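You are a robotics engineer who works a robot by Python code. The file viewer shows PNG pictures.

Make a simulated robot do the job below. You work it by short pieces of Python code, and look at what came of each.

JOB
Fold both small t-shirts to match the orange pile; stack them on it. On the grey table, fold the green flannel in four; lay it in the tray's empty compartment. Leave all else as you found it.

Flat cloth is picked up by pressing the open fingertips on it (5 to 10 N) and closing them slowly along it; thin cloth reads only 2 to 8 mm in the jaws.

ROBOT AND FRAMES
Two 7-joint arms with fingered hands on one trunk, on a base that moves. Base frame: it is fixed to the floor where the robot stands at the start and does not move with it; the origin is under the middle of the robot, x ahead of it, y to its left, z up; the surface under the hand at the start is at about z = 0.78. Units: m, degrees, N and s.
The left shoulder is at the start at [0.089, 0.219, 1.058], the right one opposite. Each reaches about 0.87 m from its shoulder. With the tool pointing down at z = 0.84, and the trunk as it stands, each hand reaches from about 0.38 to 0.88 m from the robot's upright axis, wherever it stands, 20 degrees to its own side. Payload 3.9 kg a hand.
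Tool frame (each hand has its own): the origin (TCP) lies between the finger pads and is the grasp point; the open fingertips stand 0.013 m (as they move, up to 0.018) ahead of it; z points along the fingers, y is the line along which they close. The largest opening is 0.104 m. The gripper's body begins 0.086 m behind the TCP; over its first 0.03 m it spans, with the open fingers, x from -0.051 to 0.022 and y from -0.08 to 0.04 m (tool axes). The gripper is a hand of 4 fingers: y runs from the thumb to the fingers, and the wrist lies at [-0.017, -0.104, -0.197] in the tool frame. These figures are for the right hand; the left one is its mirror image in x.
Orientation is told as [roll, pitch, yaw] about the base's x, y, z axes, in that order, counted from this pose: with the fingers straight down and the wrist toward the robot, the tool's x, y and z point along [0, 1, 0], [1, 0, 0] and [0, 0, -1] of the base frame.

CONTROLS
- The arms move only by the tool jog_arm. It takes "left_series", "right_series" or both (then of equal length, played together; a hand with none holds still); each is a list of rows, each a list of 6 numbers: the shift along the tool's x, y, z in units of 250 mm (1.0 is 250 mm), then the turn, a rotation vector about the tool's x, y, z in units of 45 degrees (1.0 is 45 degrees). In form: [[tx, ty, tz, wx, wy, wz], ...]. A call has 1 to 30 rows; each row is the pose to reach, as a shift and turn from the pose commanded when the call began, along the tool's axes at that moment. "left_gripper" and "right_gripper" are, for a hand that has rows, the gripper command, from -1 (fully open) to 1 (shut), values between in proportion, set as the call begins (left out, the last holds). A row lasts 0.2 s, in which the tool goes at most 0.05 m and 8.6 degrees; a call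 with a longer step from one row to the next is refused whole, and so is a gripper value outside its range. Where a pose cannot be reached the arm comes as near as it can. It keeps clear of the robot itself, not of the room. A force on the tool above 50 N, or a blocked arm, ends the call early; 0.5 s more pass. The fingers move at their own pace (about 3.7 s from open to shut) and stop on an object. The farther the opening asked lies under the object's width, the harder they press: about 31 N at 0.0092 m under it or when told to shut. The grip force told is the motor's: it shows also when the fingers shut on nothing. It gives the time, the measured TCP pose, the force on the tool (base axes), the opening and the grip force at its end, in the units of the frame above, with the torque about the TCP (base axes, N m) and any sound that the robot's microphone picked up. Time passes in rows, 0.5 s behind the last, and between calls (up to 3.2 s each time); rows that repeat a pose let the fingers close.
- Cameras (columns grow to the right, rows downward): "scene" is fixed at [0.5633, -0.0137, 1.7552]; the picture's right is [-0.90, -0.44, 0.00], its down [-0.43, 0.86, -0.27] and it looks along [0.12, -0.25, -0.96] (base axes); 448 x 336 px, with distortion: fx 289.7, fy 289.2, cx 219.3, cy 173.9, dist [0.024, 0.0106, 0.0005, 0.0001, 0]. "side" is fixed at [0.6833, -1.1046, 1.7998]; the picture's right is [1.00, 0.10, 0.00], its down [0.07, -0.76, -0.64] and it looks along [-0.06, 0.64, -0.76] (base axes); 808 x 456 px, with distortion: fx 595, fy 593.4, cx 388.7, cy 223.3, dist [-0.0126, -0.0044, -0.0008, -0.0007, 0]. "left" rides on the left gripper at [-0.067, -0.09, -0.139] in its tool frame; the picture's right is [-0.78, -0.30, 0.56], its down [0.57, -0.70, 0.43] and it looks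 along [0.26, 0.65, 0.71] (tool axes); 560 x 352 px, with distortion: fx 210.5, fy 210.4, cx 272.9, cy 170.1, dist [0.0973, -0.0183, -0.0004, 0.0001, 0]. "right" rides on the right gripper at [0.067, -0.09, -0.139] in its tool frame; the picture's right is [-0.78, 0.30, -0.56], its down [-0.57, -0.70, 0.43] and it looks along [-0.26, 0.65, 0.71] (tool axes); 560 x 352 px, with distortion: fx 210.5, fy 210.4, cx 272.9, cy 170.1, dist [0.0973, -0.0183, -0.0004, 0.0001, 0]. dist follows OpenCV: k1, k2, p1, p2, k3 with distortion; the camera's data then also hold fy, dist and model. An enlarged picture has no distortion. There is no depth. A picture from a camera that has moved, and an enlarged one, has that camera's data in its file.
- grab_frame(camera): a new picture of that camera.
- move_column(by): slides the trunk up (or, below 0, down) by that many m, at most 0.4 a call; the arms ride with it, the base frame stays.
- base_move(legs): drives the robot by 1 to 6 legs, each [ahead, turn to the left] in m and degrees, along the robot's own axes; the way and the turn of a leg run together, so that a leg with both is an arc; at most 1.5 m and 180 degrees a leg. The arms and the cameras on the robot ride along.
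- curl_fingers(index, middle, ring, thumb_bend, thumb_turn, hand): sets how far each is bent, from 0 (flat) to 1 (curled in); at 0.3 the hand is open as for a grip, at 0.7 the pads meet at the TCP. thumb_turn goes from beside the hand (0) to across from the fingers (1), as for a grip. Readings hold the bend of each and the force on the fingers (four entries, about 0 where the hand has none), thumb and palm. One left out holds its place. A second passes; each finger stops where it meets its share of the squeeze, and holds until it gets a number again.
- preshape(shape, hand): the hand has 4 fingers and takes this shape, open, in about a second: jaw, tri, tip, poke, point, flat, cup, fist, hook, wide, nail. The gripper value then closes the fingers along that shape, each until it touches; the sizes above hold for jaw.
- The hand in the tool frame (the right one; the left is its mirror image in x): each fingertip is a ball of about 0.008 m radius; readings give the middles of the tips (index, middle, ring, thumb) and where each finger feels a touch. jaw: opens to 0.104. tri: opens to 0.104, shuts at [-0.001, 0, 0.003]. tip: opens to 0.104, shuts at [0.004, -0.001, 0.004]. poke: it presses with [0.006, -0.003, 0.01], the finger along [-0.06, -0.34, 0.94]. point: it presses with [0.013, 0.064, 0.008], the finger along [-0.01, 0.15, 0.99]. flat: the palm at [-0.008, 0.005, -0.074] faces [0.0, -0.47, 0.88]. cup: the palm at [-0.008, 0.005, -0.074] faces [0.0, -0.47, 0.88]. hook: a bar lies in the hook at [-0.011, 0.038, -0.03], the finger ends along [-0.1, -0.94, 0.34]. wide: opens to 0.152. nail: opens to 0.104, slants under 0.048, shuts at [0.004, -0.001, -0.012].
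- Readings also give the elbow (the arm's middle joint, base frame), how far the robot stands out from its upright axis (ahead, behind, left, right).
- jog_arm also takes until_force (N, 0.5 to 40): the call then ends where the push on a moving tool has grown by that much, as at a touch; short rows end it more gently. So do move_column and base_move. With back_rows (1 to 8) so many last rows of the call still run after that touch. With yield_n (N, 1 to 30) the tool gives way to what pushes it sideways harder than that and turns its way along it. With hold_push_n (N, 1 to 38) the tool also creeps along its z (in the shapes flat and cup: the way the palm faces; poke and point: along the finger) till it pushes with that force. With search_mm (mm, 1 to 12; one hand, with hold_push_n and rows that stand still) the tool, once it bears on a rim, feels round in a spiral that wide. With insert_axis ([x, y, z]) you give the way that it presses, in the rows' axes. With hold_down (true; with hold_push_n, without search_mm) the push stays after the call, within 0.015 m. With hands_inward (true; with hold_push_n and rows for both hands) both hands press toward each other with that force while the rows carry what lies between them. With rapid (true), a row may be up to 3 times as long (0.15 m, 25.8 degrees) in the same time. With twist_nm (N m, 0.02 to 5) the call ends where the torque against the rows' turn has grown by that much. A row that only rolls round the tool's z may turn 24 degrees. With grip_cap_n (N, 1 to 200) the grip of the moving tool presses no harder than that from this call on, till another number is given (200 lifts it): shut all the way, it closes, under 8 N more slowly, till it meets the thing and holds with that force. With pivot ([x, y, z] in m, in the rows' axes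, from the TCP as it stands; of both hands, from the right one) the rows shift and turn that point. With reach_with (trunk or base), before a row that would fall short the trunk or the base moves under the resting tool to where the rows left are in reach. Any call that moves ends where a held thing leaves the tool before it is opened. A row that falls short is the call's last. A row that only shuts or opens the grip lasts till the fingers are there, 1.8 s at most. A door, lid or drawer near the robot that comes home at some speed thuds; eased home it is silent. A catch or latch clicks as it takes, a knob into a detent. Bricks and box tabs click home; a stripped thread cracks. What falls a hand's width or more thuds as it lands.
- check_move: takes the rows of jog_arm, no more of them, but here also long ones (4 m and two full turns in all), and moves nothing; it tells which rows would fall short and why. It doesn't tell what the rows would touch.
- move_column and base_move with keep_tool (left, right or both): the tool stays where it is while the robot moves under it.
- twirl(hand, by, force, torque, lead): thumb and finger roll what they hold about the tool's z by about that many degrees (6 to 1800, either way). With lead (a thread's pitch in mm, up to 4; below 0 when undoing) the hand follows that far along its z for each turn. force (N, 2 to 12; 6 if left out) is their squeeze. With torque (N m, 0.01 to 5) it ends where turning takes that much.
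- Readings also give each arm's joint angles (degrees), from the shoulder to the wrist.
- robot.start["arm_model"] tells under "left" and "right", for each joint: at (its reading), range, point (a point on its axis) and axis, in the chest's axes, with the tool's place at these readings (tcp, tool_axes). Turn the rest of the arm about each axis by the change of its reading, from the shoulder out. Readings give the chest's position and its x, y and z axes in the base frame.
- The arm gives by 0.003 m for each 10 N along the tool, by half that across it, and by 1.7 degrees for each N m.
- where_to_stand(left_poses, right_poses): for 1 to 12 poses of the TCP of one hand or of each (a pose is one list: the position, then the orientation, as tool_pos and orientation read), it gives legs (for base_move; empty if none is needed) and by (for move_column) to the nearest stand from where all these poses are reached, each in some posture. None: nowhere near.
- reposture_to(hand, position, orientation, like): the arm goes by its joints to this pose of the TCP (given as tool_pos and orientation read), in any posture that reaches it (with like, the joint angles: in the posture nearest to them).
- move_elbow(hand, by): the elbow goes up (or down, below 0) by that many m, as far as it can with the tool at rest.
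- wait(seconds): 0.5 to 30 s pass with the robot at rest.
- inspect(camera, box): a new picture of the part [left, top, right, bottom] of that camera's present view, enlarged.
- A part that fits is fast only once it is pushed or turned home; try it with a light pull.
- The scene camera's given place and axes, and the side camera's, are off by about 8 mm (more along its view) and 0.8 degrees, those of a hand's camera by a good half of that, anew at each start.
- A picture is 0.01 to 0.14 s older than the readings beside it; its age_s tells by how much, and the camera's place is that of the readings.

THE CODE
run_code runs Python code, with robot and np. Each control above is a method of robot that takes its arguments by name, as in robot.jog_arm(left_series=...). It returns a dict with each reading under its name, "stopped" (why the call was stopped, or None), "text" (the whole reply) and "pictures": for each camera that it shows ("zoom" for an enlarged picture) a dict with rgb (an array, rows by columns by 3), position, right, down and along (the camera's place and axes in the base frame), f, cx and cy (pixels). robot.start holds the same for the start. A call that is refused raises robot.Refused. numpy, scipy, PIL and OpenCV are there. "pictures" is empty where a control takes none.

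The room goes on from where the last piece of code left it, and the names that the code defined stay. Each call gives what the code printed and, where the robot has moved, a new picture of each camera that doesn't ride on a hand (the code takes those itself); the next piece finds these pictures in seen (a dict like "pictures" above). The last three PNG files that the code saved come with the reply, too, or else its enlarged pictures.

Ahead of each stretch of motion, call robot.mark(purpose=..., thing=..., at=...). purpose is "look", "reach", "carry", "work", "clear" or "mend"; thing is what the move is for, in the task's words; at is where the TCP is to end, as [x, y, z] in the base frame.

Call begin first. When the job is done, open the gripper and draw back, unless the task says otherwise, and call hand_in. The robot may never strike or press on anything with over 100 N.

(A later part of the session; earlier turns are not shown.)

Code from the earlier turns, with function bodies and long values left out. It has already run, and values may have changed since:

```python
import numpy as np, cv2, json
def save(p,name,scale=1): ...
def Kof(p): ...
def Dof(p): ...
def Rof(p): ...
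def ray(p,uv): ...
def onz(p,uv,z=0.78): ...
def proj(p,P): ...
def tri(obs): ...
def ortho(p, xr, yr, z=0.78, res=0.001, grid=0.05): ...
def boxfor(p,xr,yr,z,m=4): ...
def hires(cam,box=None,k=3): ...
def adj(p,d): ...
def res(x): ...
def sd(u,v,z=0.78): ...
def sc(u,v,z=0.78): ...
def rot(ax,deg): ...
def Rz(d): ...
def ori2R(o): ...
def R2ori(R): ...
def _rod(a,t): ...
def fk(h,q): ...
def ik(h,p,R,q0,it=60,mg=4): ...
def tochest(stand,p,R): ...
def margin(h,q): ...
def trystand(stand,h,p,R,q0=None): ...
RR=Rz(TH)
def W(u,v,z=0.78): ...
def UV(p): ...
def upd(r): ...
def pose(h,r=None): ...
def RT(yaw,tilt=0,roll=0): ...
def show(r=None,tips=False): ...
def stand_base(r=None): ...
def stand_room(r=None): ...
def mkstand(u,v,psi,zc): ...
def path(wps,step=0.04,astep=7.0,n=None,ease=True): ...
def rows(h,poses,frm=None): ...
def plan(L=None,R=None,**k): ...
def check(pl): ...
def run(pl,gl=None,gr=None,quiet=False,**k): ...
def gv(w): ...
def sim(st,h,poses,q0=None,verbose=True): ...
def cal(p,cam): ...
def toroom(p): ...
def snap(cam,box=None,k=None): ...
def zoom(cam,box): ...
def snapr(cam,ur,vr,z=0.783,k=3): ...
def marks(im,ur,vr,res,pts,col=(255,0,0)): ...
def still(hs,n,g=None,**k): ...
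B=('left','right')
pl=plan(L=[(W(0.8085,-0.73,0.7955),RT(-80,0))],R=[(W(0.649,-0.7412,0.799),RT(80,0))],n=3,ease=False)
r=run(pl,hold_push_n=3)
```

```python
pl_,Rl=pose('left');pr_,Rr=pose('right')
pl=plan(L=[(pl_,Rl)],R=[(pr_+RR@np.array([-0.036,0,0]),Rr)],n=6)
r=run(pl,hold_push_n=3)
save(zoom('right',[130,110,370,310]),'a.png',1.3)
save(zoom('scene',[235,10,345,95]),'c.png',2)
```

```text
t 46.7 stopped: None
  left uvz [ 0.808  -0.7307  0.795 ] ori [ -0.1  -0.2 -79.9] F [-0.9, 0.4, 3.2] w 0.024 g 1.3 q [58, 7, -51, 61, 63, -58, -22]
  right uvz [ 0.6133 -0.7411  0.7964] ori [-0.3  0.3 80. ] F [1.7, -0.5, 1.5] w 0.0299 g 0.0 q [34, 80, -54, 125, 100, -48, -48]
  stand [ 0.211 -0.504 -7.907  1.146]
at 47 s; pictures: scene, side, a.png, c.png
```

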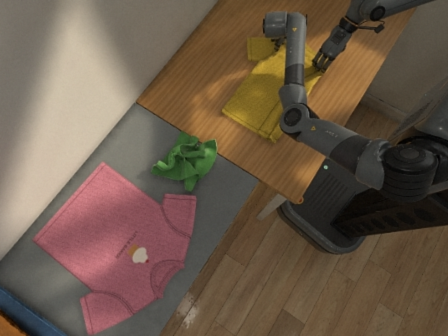

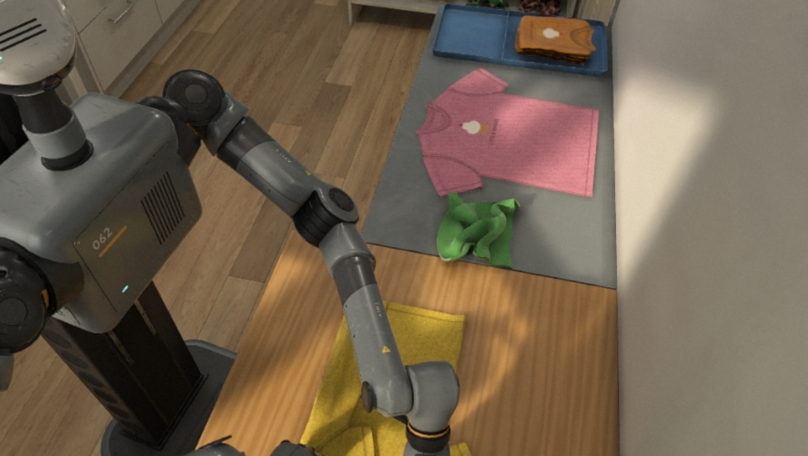

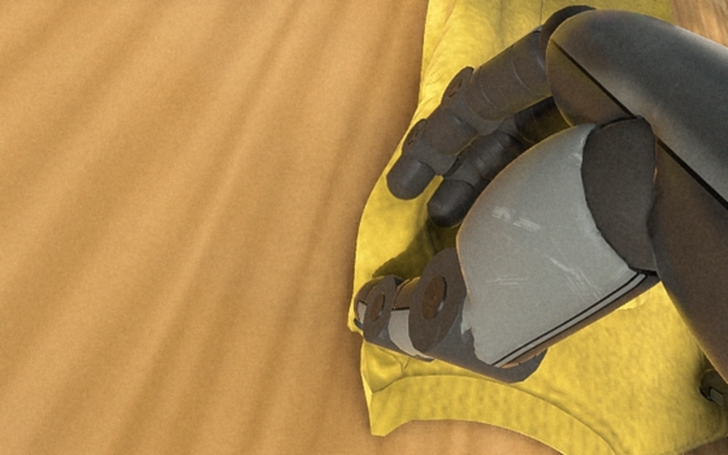

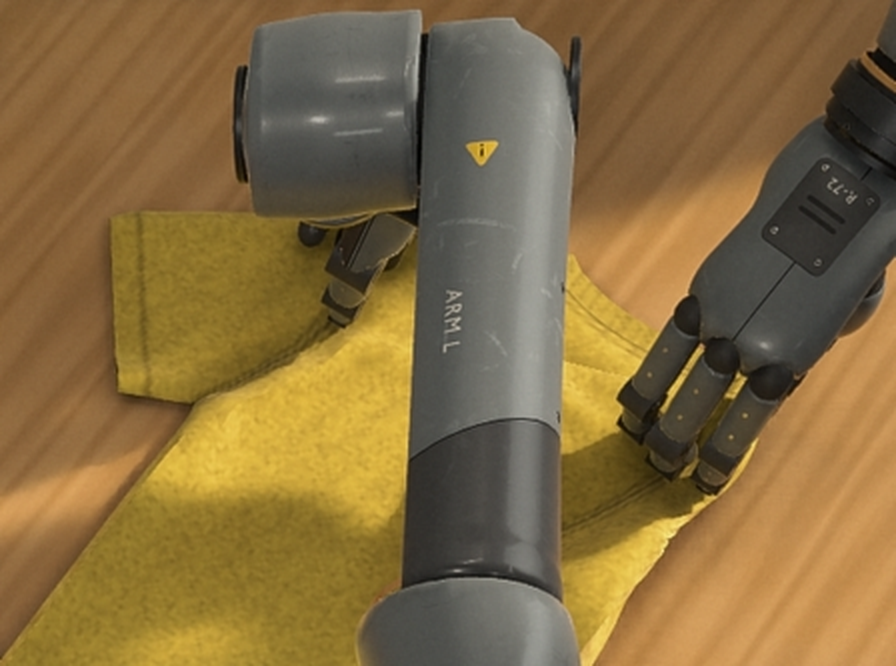

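```python
robot.mark(purpose='reach',thing='yellow t-shirt',at=W(0.82,-0.395,0.80).tolist())
pl=plan(L=[(W(0.808,-0.725,0.845),RT(-78)),(W(0.812,-0.55,0.875),RT(-38)),(W(0.815,-0.40,0.86),RT(0))],
        R=[(W(0.615,-0.742,0.845),RT(78)),(W(0.70,-0.73,0.875),RT(45)),(W(0.885,-0.68,0.86),RT(15))])
check(pl)
r=run(pl,gl=gv(0.04),gr=gv(0.04))
ur=(0.52,1.02);vr=(-0.88,-0.28)
ps=snapr('scene',ur,vr,k=4);pd=snapr('side',ur,vr,k=3)
save(np.hstack([ortho(ps,ur,vr,0.785,res=0.0007),ortho(pd,ur,vr,0.785,res=0.0007)]),'a.png')
save(np.hstack([ortho(snap(c,k=2),ur,vr,0.785,res=0.0007) for c in B]),'b.png')
```

```text
every row is in reach
left fingertips at the last pose, as now bent (base frame): [[0.771, -0.519, 0.856], [0.772, -0.5, 0.857], [0.772, -0.48, 0.86], [0.734, -0.506, 0.858]]
right fingertips at the last pose, as now bent (base frame): [[0.803, -0.784, 0.854], [0.807, -0.804, 0.854], [0.809, -0.823, 0.858], [0.759, -0.798, 0.856]]
t 50.6 stopped: None
  left uvz [ 0.816  -0.4002  0.8608] ori [ 0.1 -0.1 -0.1] F [0.0, -0.1, 0.2] w 0.0398 g 0.0 q [24, 40, -32, 115, 18, -85, 54]
  right uvz [ 0.8847 -0.6806  0.8584] ori [ 0.2  0.2 15. ] F [0.3, -0.2, -0.1] w 0.0396 g 0.0 q [58, 42, -60, 87, 50, -56, 36]
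  stand [ 0.212 -0.505 -7.907  1.146]
at 51 s; pictures: scene, side, a.png, b.png
```

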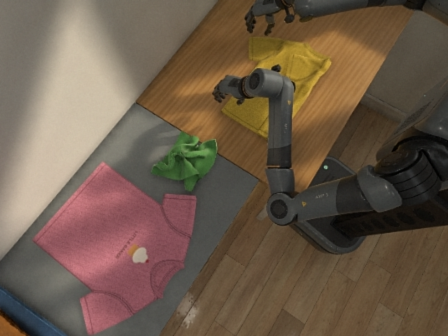

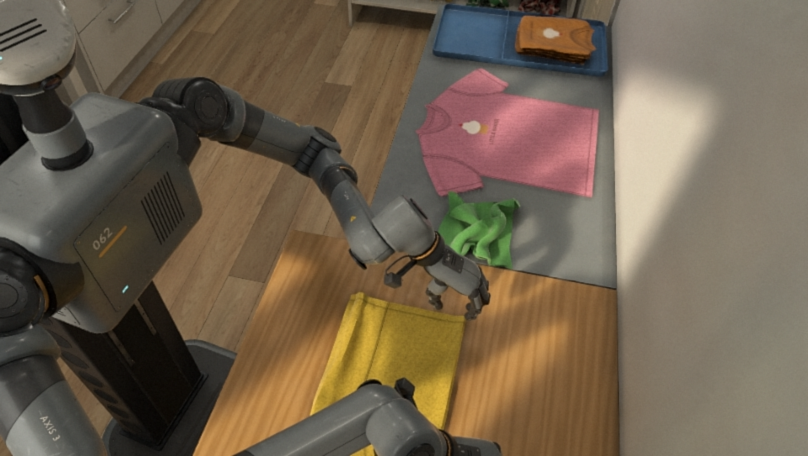

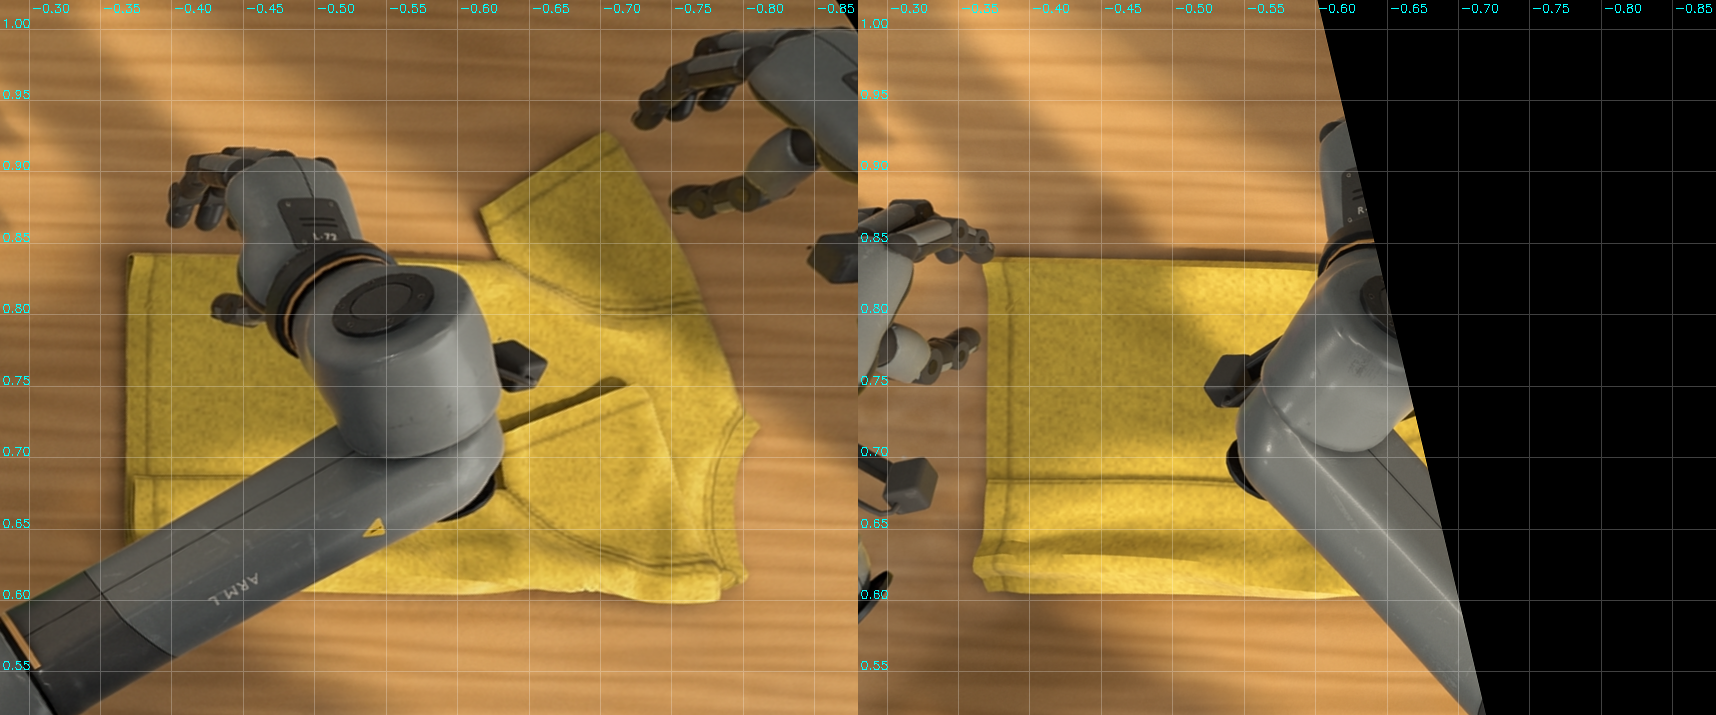

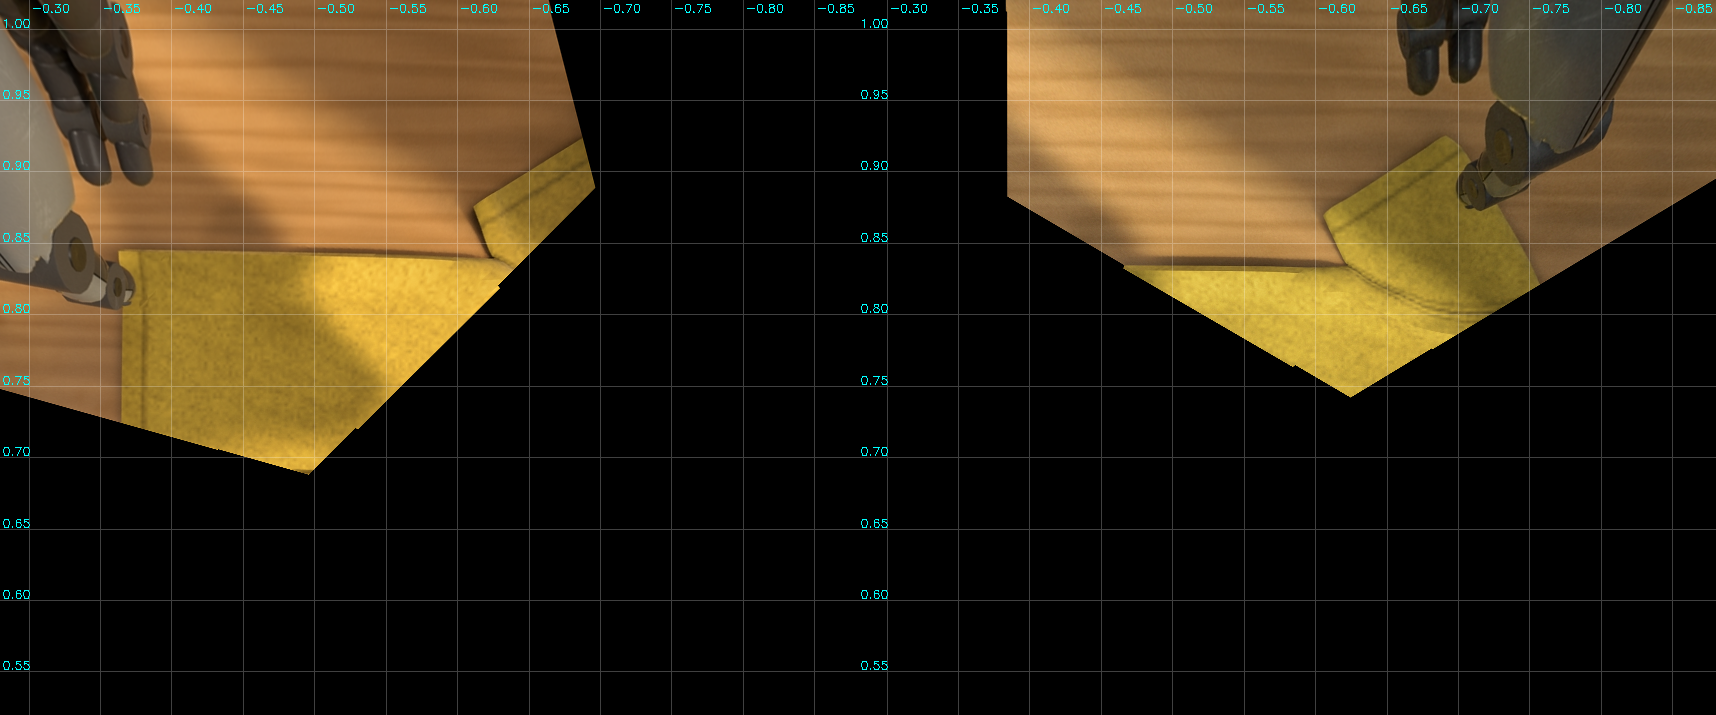

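```python
def pinch(tg,w,F=7,keep='thumb',zc=0.7955,shift=None):
    """tg {hand:(u,v,R)}: from just above, press and close"""
    hs=list(tg);zz=zc if isinstance(zc,dict) else {h:zc for h in hs}
    pl=path({h:[pose(h),(W(tg[h][0],tg[h][1],zz[h]),tg[h][2])] for h in hs},n=3,ease=False)
    for h in hs:pl[h]+=[pl[h][-1]]*3
    r=run(pl,hold_push_n=F)
    nr=int(np.ceil(w/0.028/0.2));sh={'thumb':-w/2,'fingers':w/2,None:0}[keep] if shift is None else shift
    ser=[[0,sh*min(1,(i+1)/nr)/0.25,0,0,0,0] for i in range(nr+3)]
    r=upd(robot.jog_arm(**{h+'_series':ser for h in hs},**{h+'_gripper':1.0 for h in hs},hold_push_n=F));show(r)
    return r
def handpics(name='a.png',s=1.5,hs=B):
    save(np.hstack([zoom(h,[160,90,400,320])['rgb'] for h in hs]),name,s)
tg={'left':(0.828,-0.395,RT(0)),'right':(0.891,-0.693,RT(0))}
pl=plan(L=[(W(0.828,-0.395,0.807),RT(0))],R=[(W(0.891,-0.693,0.807),RT(0))],step=0.02)
r=run(pl,gl=gv(0.032),gr=gv(0.032))
r=pinch(tg,0.032)
handpics()
```

```text
t 52.2 stopped: None
  left uvz [ 0.8284 -0.3942  0.8067] ori [ 0.1  0.  -0.1] F [-0.3, 0.4, 0.4] w 0.0323 g 0.0 q [22, 39, -36, 108, 15, -77, 54]
  right uvz [ 0.8914 -0.6935  0.8066] ori [ 0.   0.  -0.1] F [0.2, -0.3, -0.2] w 0.0319 g 0.0 q [54, 37, -62, 82, 36, -58, 53]
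  stand [ 0.212 -0.505 -7.901  1.146]
t 53.9 stopped: None
  left uvz [ 0.8268 -0.3954  0.7937] ori [ 0.1 -0.1 -0.2] F [0.2, 1.2, 8.2] w 0.0308 g 0.1 q [21, 38, -36, 106, 14, -75, 55]
  right uvz [ 0.8908 -0.6924  0.7911] ori [ 0.1 -0.4 -0.2] F [0.4, -1.4, 8.2] w 0.0319 g 0.1 q [52, 36, -63, 80, 34, -56, 54]
  stand [ 0.21  -0.504 -7.912  1.146]
t 56.1 stopped: None
  left uvz [ 0.8117 -0.3958  0.7938] ori [ 0.  -0.4 -0.2] F [-0.1, -0.2, 6.4] w 0.0 g 30.7 q [19, 39, -36, 110, 13, -76, 56]
  right uvz [ 0.8748 -0.6914  0.7916] ori [ 0.1 -0.3 -0. ] F [0.6, 0.1, 6.4] w 0.0 g 30.9 q [50, 38, -62, 84, 33, -57, 55]
  stand [ 0.21  -0.505 -7.907  1.146]
at 56 s; pictures: scene, side, a.png
```

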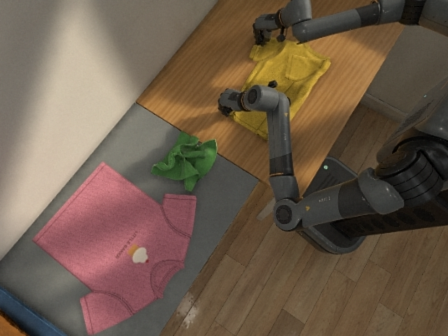

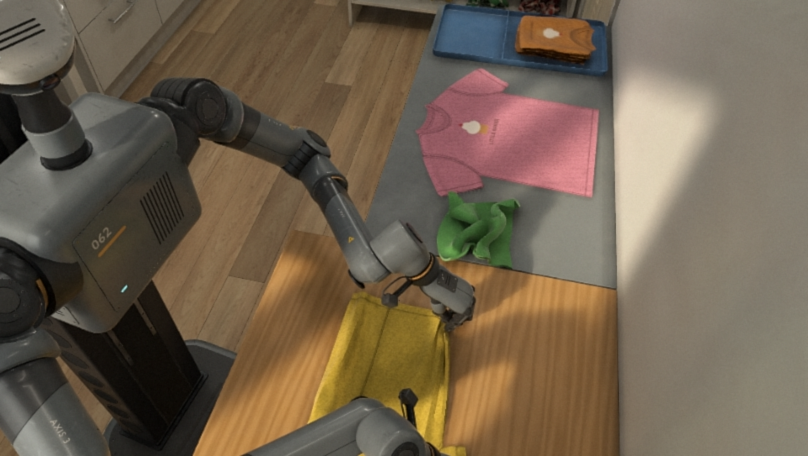

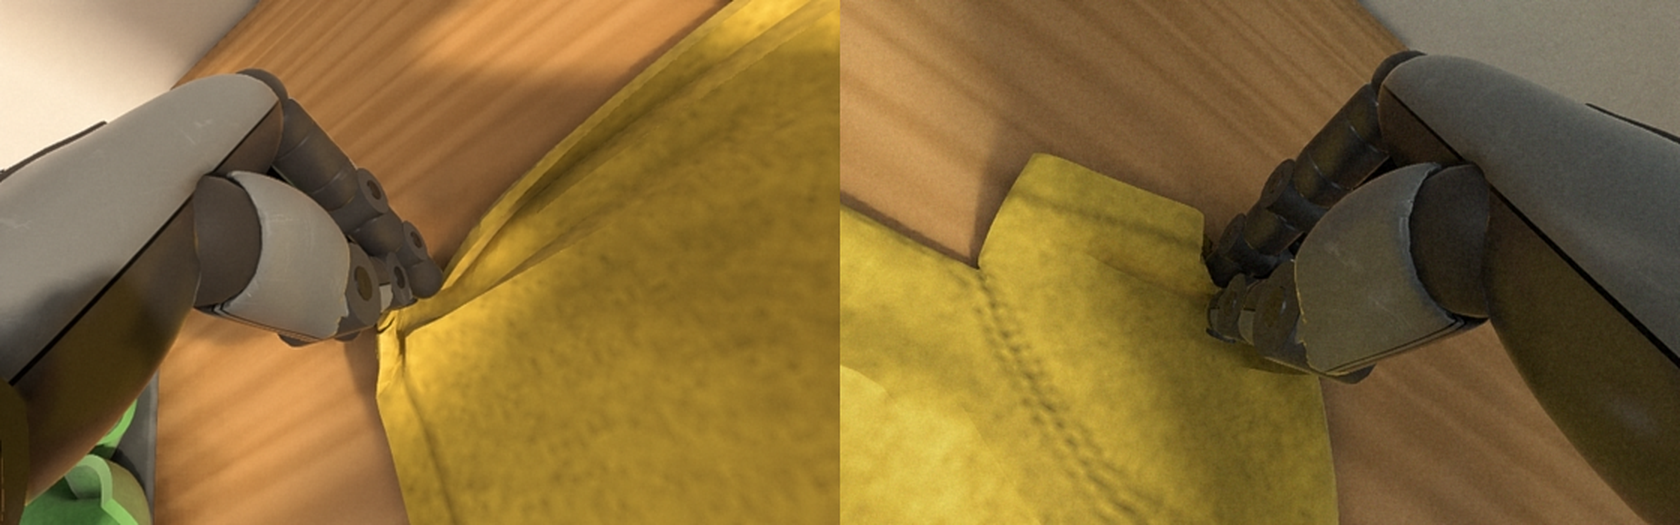

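```python
show(None,True)
robot.mark(purpose='work',thing='yellow t-shirt',at=W(0.736,-0.395,0.812).tolist())
pl=plan(L=[(W(0.808,-0.395,0.812),RT(0,3)),(W(0.796,-0.395,0.824),RT(0,8)),(W(0.777,-0.395,0.83),RT(0,15))],
        R=[(W(0.865,-0.692,0.825),RT(0,3)),(W(0.832,-0.692,0.858),RT(0,8)),(W(0.777,-0.692,0.875),RT(0,15))],step=0.02)
r=run(pl);handpics();save(zoom('scene',[200,10,350,140]),'c.png',2)
```

```text
t 56.1 stopped: None
  left uvz [ 0.8117 -0.3958  0.7938] ori [ 0.  -0.4 -0.2] F [-0.1, -0.2, 6.4] w 0.0 g 30.7 q [19, 39, -36, 110, 13, -76, 56]
     tips [[-0.0068, -0.0013, 0.0034], [0.0111, 0.0036, 0.0052], [0.0293, 0.0001, 0.0005], [0.0033, 0.0022, 0.0009]] [0.0, 0.1, 0.0, 0.0, 0.0, 0.0]
  right uvz [ 0.8748 -0.6914  0.7916] ori [ 0.1 -0.3 -0. ] F [0.6, 0.1, 6.4] w 0.0 g 30.9 q [50, 38, -62, 84, 33, -57, 55]
     tips [[0.0075, 0.0039, 0.0041], [-0.011, 0.0033, 0.0053], [-0.0287, 0.0002, 0.0007], [-0.0012, -0.0089, 0.0026]] [0.0, 0.1, 0.0, 0.1, 0.0, 0.0]
  stand [ 0.21  -0.505 -7.907  1.146]
t 58.6 stopped: None
  left uvz [ 0.7767 -0.3942  0.8268] ori [  0.1 -14.3   0.4] F [-0.2, 0.4, 0.6] w 0.0 g 2.7 q [8, 42, -38, 122, -7, -72, 63]
  right uvz [ 0.7765 -0.693   0.8702] ori [  0.1 -14.7   0.1] F [0.4, -0.6, -0.4] w 0.0 g 31.1 q [36, 56, -57, 120, 11, -64, 70]
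  stand [ 0.212 -0.504 -7.907  1.146]
at 59 s; pictures: scene, side, a.png, c.png
```

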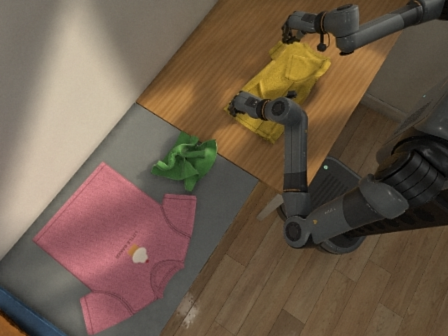

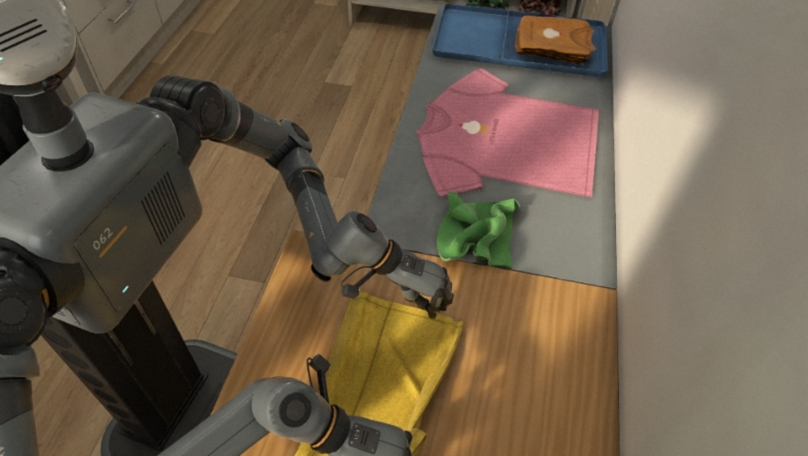

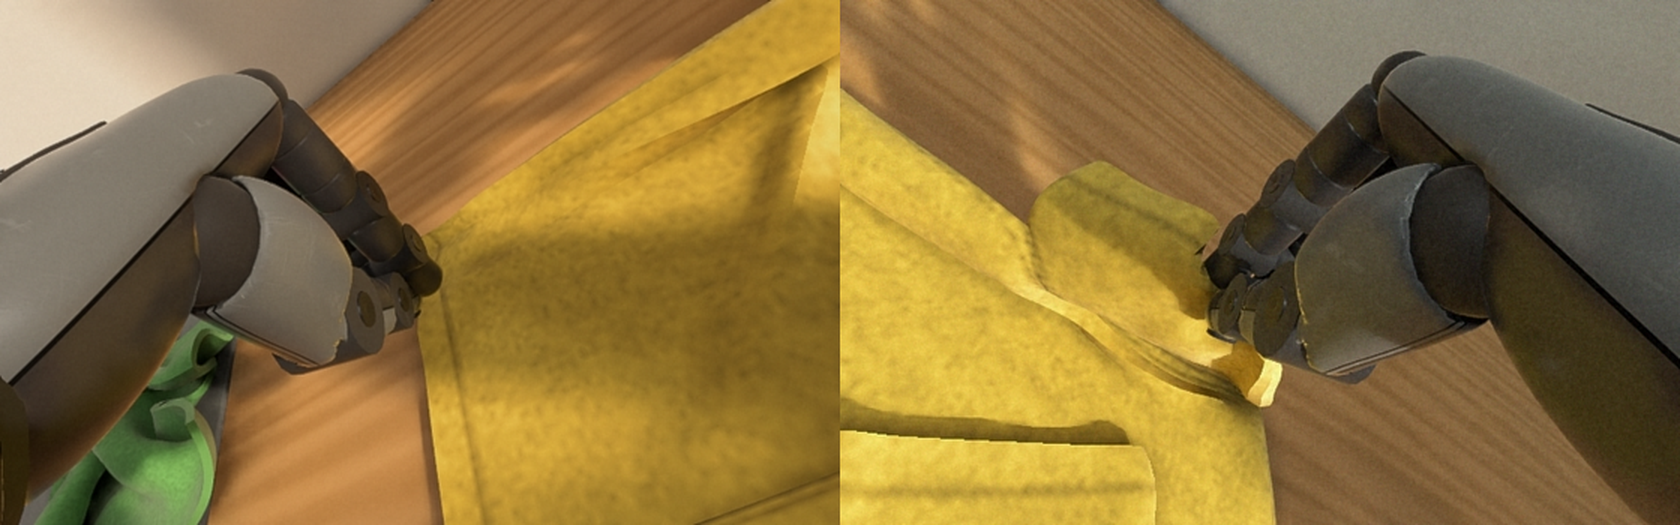

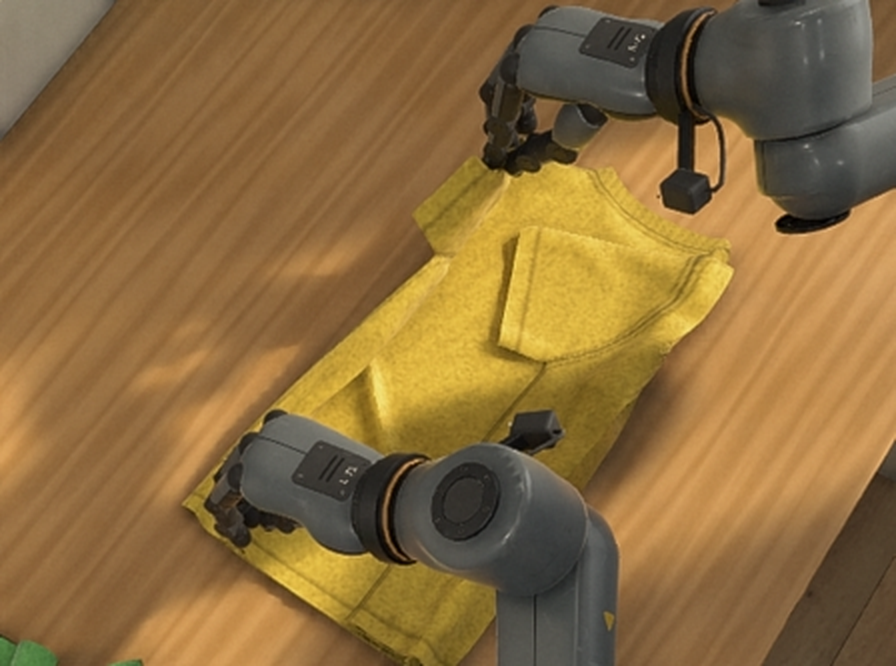

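```python
ur=(0.55,0.95);vr=(-0.85,-0.30)
ps=snapr('scene',ur,vr,k=4);pd=snapr('side',ur,vr,k=3)
save(np.hstack([ortho(ps,ur,vr,0.785,res=0.0007),ortho(pd,ur,vr,0.785,res=0.0007)]),'a.png')
```

```text
at 59 s; pictures: a.png
```

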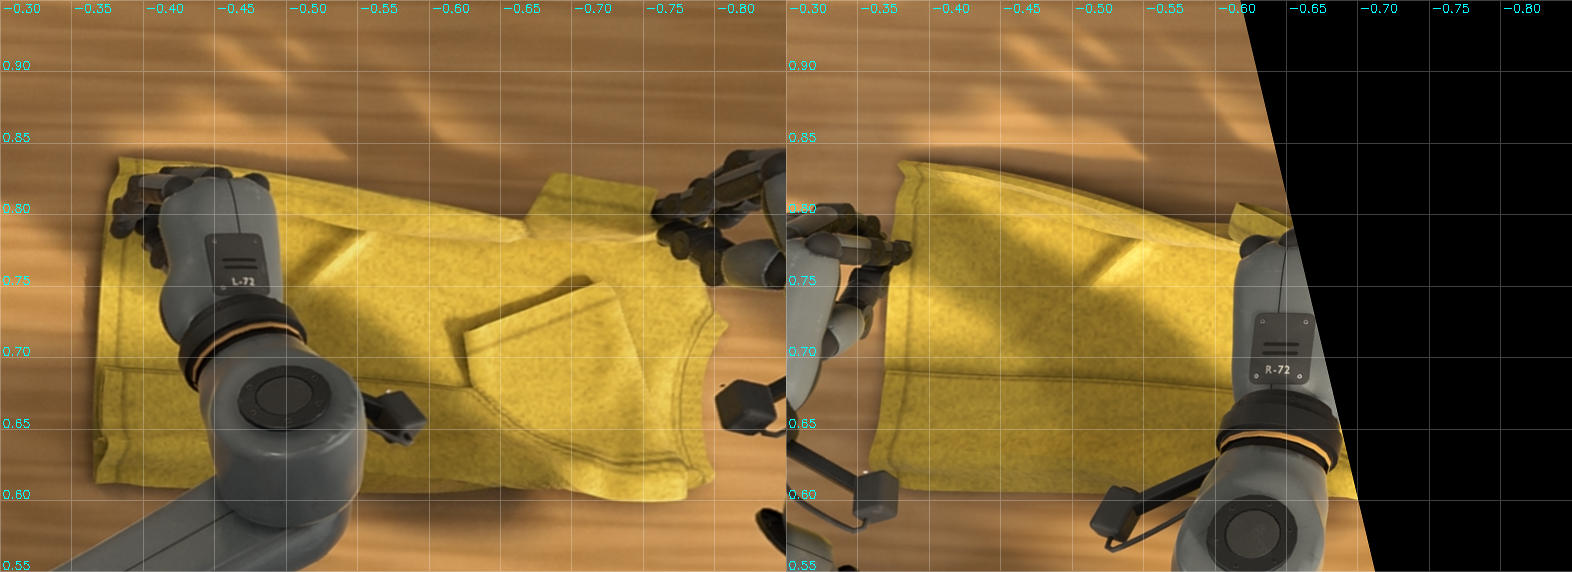

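```python
robot.mark(purpose='mend',thing='yellow t-shirt',at=W(0.812,-0.402,0.795).tolist())
pl=plan(L=[(W(0.80,-0.40,0.83),RT(0,5)),(W(0.812,-0.402,0.815),RT(0))],step=0.012)
pl['left']+=[pl['left'][-1]]*2
r=run(pl,gl=gv(0.044),grip_cap_n=15);show(r,True)
r=pinch({'left':(0.812,-0.402,RT(0))},0.044,keep=None,zc=0.797);show(r,True)
handpics()
```

```text
t 60.6 stopped: None
  left uvz [ 0.8126 -0.4026  0.8149] ori [-0.1 -0.3 -0.2] F [-0.3, 0.2, 0.3] w 0.0429 g 0.1 q [20, 39, -36, 112, 14, -79, 55]
  right uvz [ 0.7768 -0.693   0.87  ] ori [ -0.  -14.6   0.1] F [0.3, -0.6, -0.5] w 0.0 g 30.9 q [36, 56, -57, 120, 11, -64, 70]
  stand [ 0.212 -0.504 -7.907  1.146]
t 60.6 stopped: None
  left uvz [ 0.8126 -0.4026  0.8149] ori [-0.1 -0.3 -0.2] F [-0.3, 0.2, 0.3] w 0.0429 g 0.1 q [20, 39, -36, 112, 14, -79, 55]
     tips [[-0.0093, 0.0286, 0.0041], [0.0105, 0.0299, 0.0038], [0.031, 0.0305, -0.0002], [-0.0001, -0.0303, 0.0034]] [0.0, 0.0, 0.1, 0.1, 0.1, 0.1]
  right uvz [ 0.7768 -0.693   0.87  ] ori [ -0.  -14.6   0.1] F [0.3, -0.6, -0.5] w 0.0 g 30.9 q [36, 56, -57, 120, 11, -64, 70]
     tips [[0.0075, 0.0039, 0.0041], [-0.011, 0.0033, 0.0053], [-0.0287, 0.0002, 0.0007], [-0.0012, -0.0089, 0.0026]] [0.0, 0.0, 0.1, 0.0, 0.1, 0.1]
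  stand [ 0.212 -0.504 -7.907  1.146]
t 62.0 stopped: None
  left uvz [ 0.8118 -0.4023  0.7935] ori [ 0.4  0.2 -0.2] F [0.5, 0.6, 7.5] w 0.0431 g 0.1 q [20, 38, -37, 109, 12, -77, 56]
  right uvz [ 0.7761 -0.6933  0.8702] ori [  0.1 -14.7   0.1] F [0.0, -0.7, -0.3] w 0.0 g 30.8 q [36, 56, -57, 120, 11, -64, 70]
  stand [ 0.211 -0.505 -7.907  1.146]
t 66.2 stopped: None
  left uvz [ 0.8118 -0.4026  0.7945] ori [ 0.3  0.  -0.2] F [-2.0, -0.2, 7.0] w 0.0 g 15.5 q [20, 38, -37, 109, 12, -77, 56]
  right uvz [ 0.7764 -0.693   0.8707] ori [  0.1 -14.7   0.1] F [0.1, -0.7, -0.2] w 0.0 g 30.8 q [36, 56, -57, 120, 11, -64, 70]
  stand [ 0.211 -0.505 -7.901  1.146]
t 66.2 stopped: None
  left uvz [ 0.8118 -0.4026  0.7945] ori [ 0.3  0.  -0.2] F [-2.0, -0.2, 7.0] w 0.0 g 15.5 q [20, 38, -37, 109, 12, -77, 56]
     tips [[-0.0066, 0.0028, 0.0052], [0.0118, 0.0026, 0.0056], [0.0285, 0.0015, 0.0004], [0.0014, -0.0152, 0.0039]] [0.0, 0.0, 0.0, 0.1, 0.0, 0.0]
  right uvz [ 0.7764 -0.693   0.8707] ori [  0.1 -14.7   0.1] F [0.1, -0.7, -0.2] w 0.0 g 30.8 q [36, 56, -57, 120, 11, -64, 70]
     tips [[0.0075, 0.0039, 0.0041], [-0.011, 0.0033, 0.0053], [-0.0287, 0.0002, 0.0007], [-0.0012, -0.0089, 0.0026]] [0.1, 0.1, 0.0, 0.0, 0.1, 0.0]
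  stand [ 0.211 -0.505 -7.901  1.146]
at 66 s; pictures: scene, side, a.png
```

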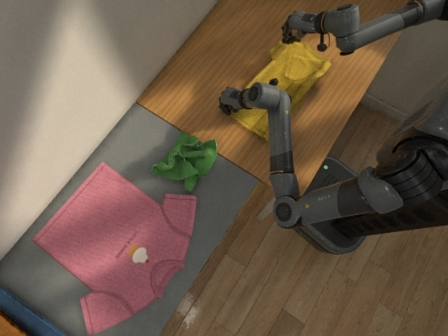

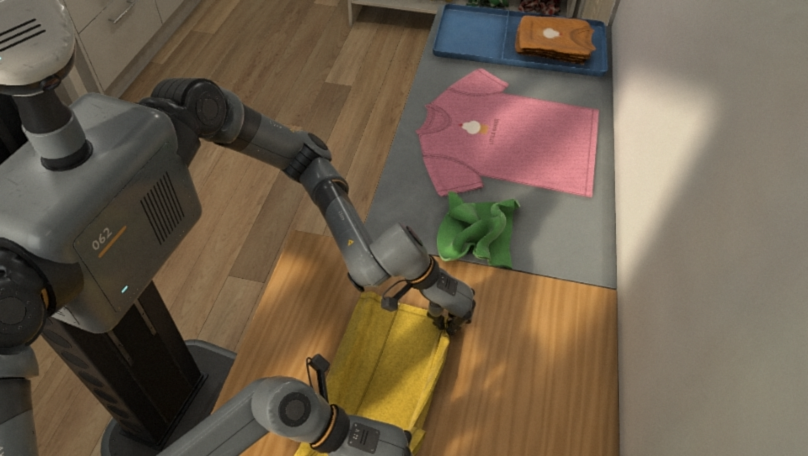

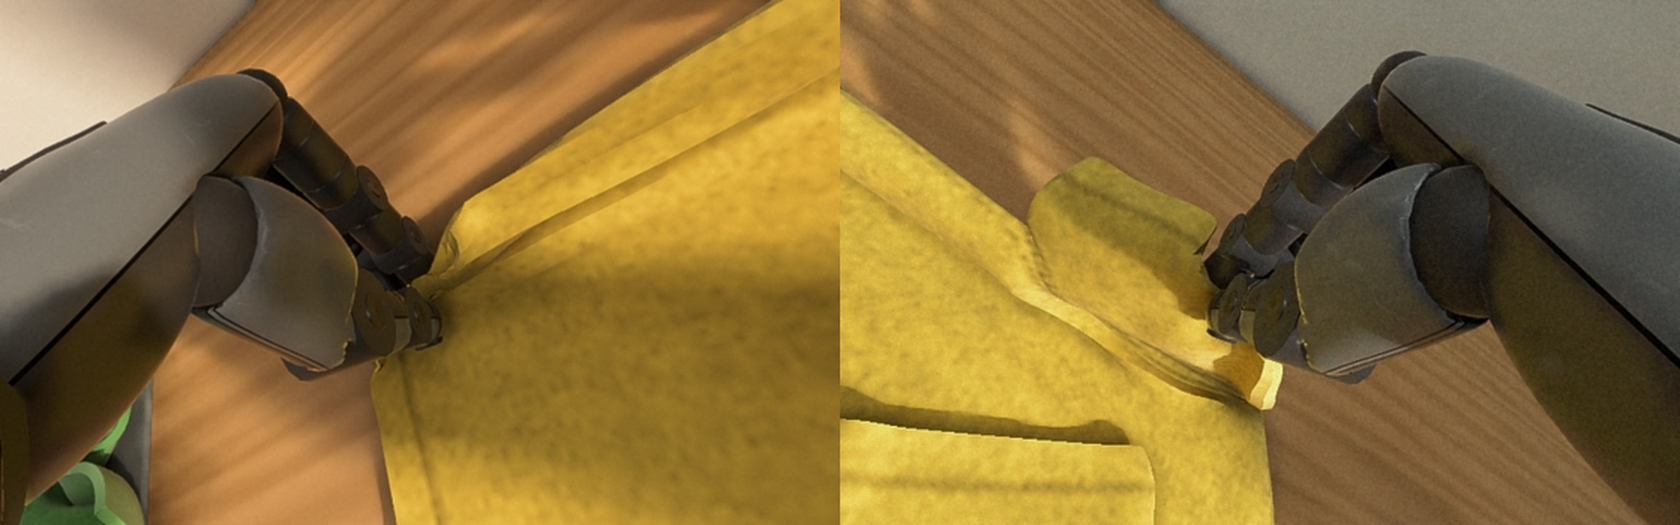

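```python
robot.mark(purpose='work',thing='yellow t-shirt',at=W(0.745,-0.398,0.812).tolist())
pl=plan(L=[(W(0.806,-0.40,0.818),RT(0,8)),(W(0.778,-0.397,0.83),RT(0,20)),(W(0.742,-0.395,0.815),RT(0,33))],
        R=[(W(0.75,-0.693,0.87),RT(0,19)),(W(0.705,-0.695,0.85),RT(0,25)),(W(0.671,-0.697,0.818),RT(0,31))],step=0.015)
r=run(pl);handpics()
ps=snapr('scene',ur,vr,k=4);pd=snapr('side',ur,vr,k=3)
save(np.hstack([ortho(ps,ur,vr,0.787,res=0.0007),ortho(pd,ur,vr,0.787,res=0.0007)]),'b.png')
```

```text
t 68.9 stopped: None
  left uvz [ 0.7419 -0.3949  0.8113] ori [ -0.3 -32.9   0.4] F [0.3, 0.7, 0.7] w 0.0 g 15.1 q [-7, 41, -41, 120, -44, -56, 82]
  right uvz [ 0.6717 -0.6976  0.8175] ori [ -0.6 -31.    0.1] F [0.6, -0.7, 0.1] w 0.0 g 31.2 q [8, 60, -60, 126, -38, -54, 92]
  stand [ 0.212 -0.504 -7.907  1.147]
at 69 s; pictures: scene, side, a.png, b.png
```

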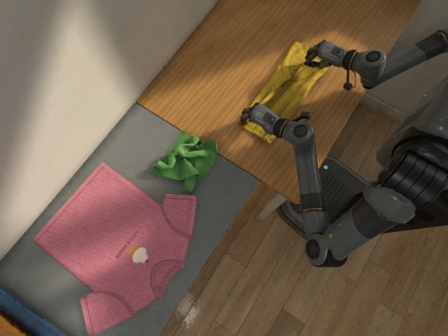

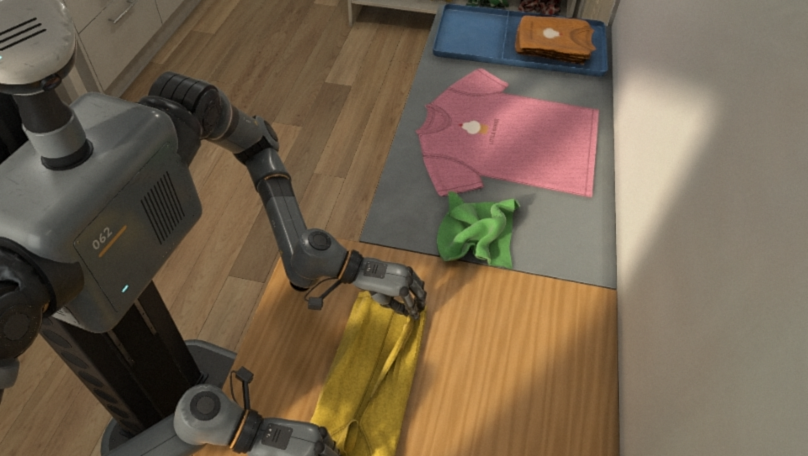

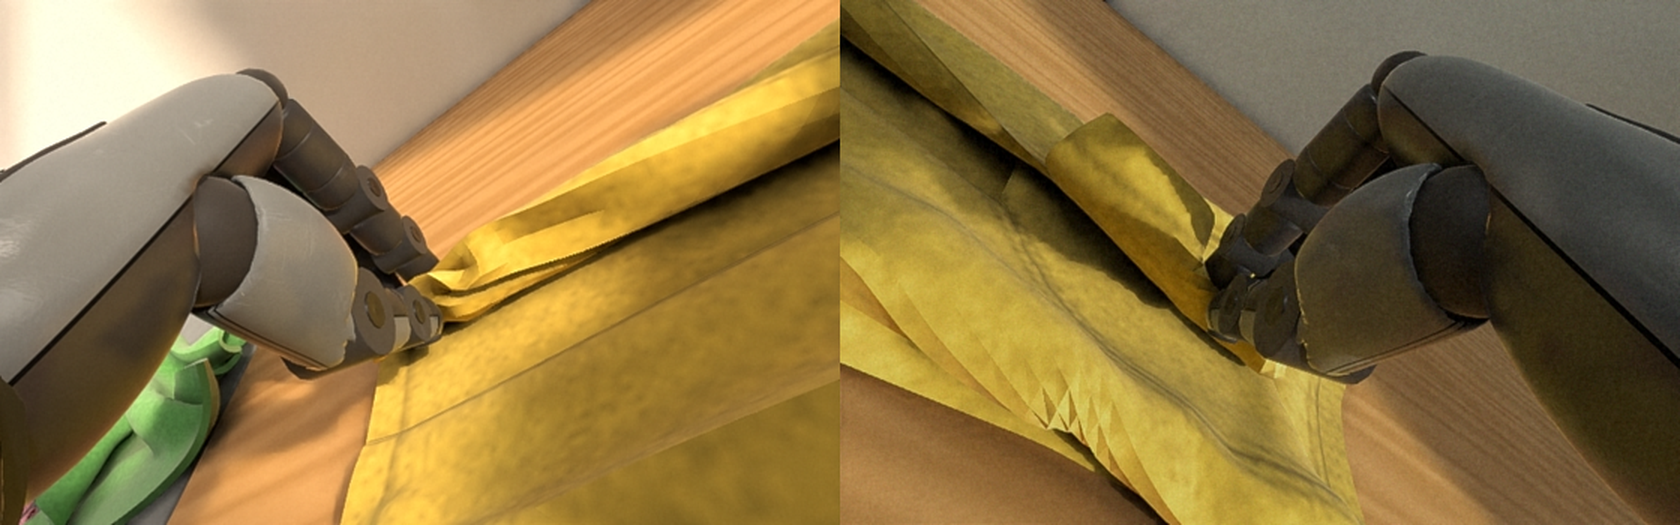

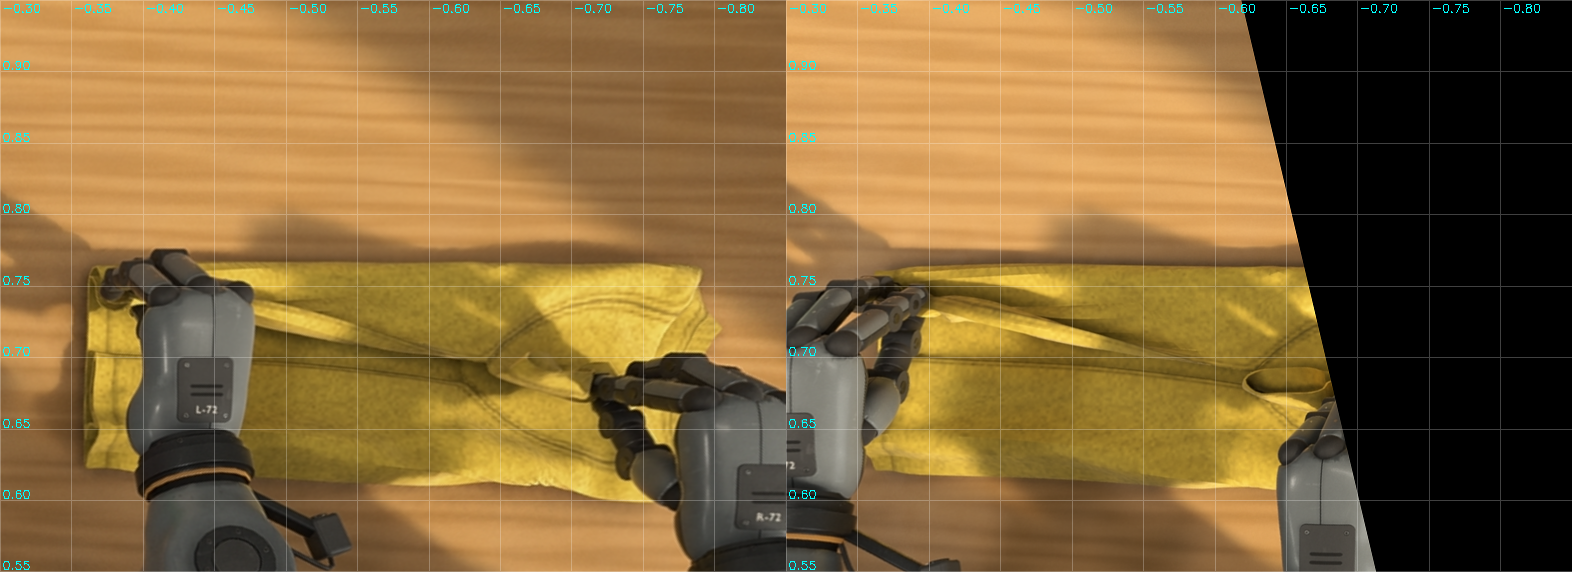

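```python
robot.mark(purpose='work',thing='yellow t-shirt',at=W(0.755,-0.397,0.812).tolist())
pl=plan(L=[(W(0.765,-0.396,0.826),RT(0,28)),(W(0.80,-0.398,0.822),RT(0,24)),(W(0.78,-0.397,0.824),RT(0,28)),(W(0.757,-0.396,0.812),RT(0,33))],
        R=[(W(0.73,-0.696,0.862),RT(0,28)),(W(0.805,-0.695,0.864),RT(0,24)),(W(0.745,-0.696,0.858),RT(0,28)),(W(0.697,-0.697,0.818),RT(0,31))],step=0.022)
r=run(pl);handpics()
ps=snapr('scene',ur,vr,k=4);pd=snapr('side',ur,vr,k=3)
save(np.hstack([ortho(ps,ur,vr,0.787,res=0.0007),ortho(pd,ur,vr,0.787,res=0.0007)]),'b.png')
```

```text
t 73.3 stopped: None
  left uvz [ 0.757  -0.3955  0.8118] ori [  0.3 -32.8   0. ] F [0.0, 0.7, 0.9] w 0.0 g 15.1 q [-5, 40, -40, 118, -42, -56, 80]
  right uvz [ 0.6977 -0.6958  0.8186] ori [  0.3 -30.8  -0.1] F [0.3, -1.0, -0.2] w 0.0 g 31.0 q [12, 58, -59, 123, -34, -53, 91]
  stand [ 0.212 -0.505 -7.901  1.146]
at 73 s; pictures: scene, side, a.png, b.png
```

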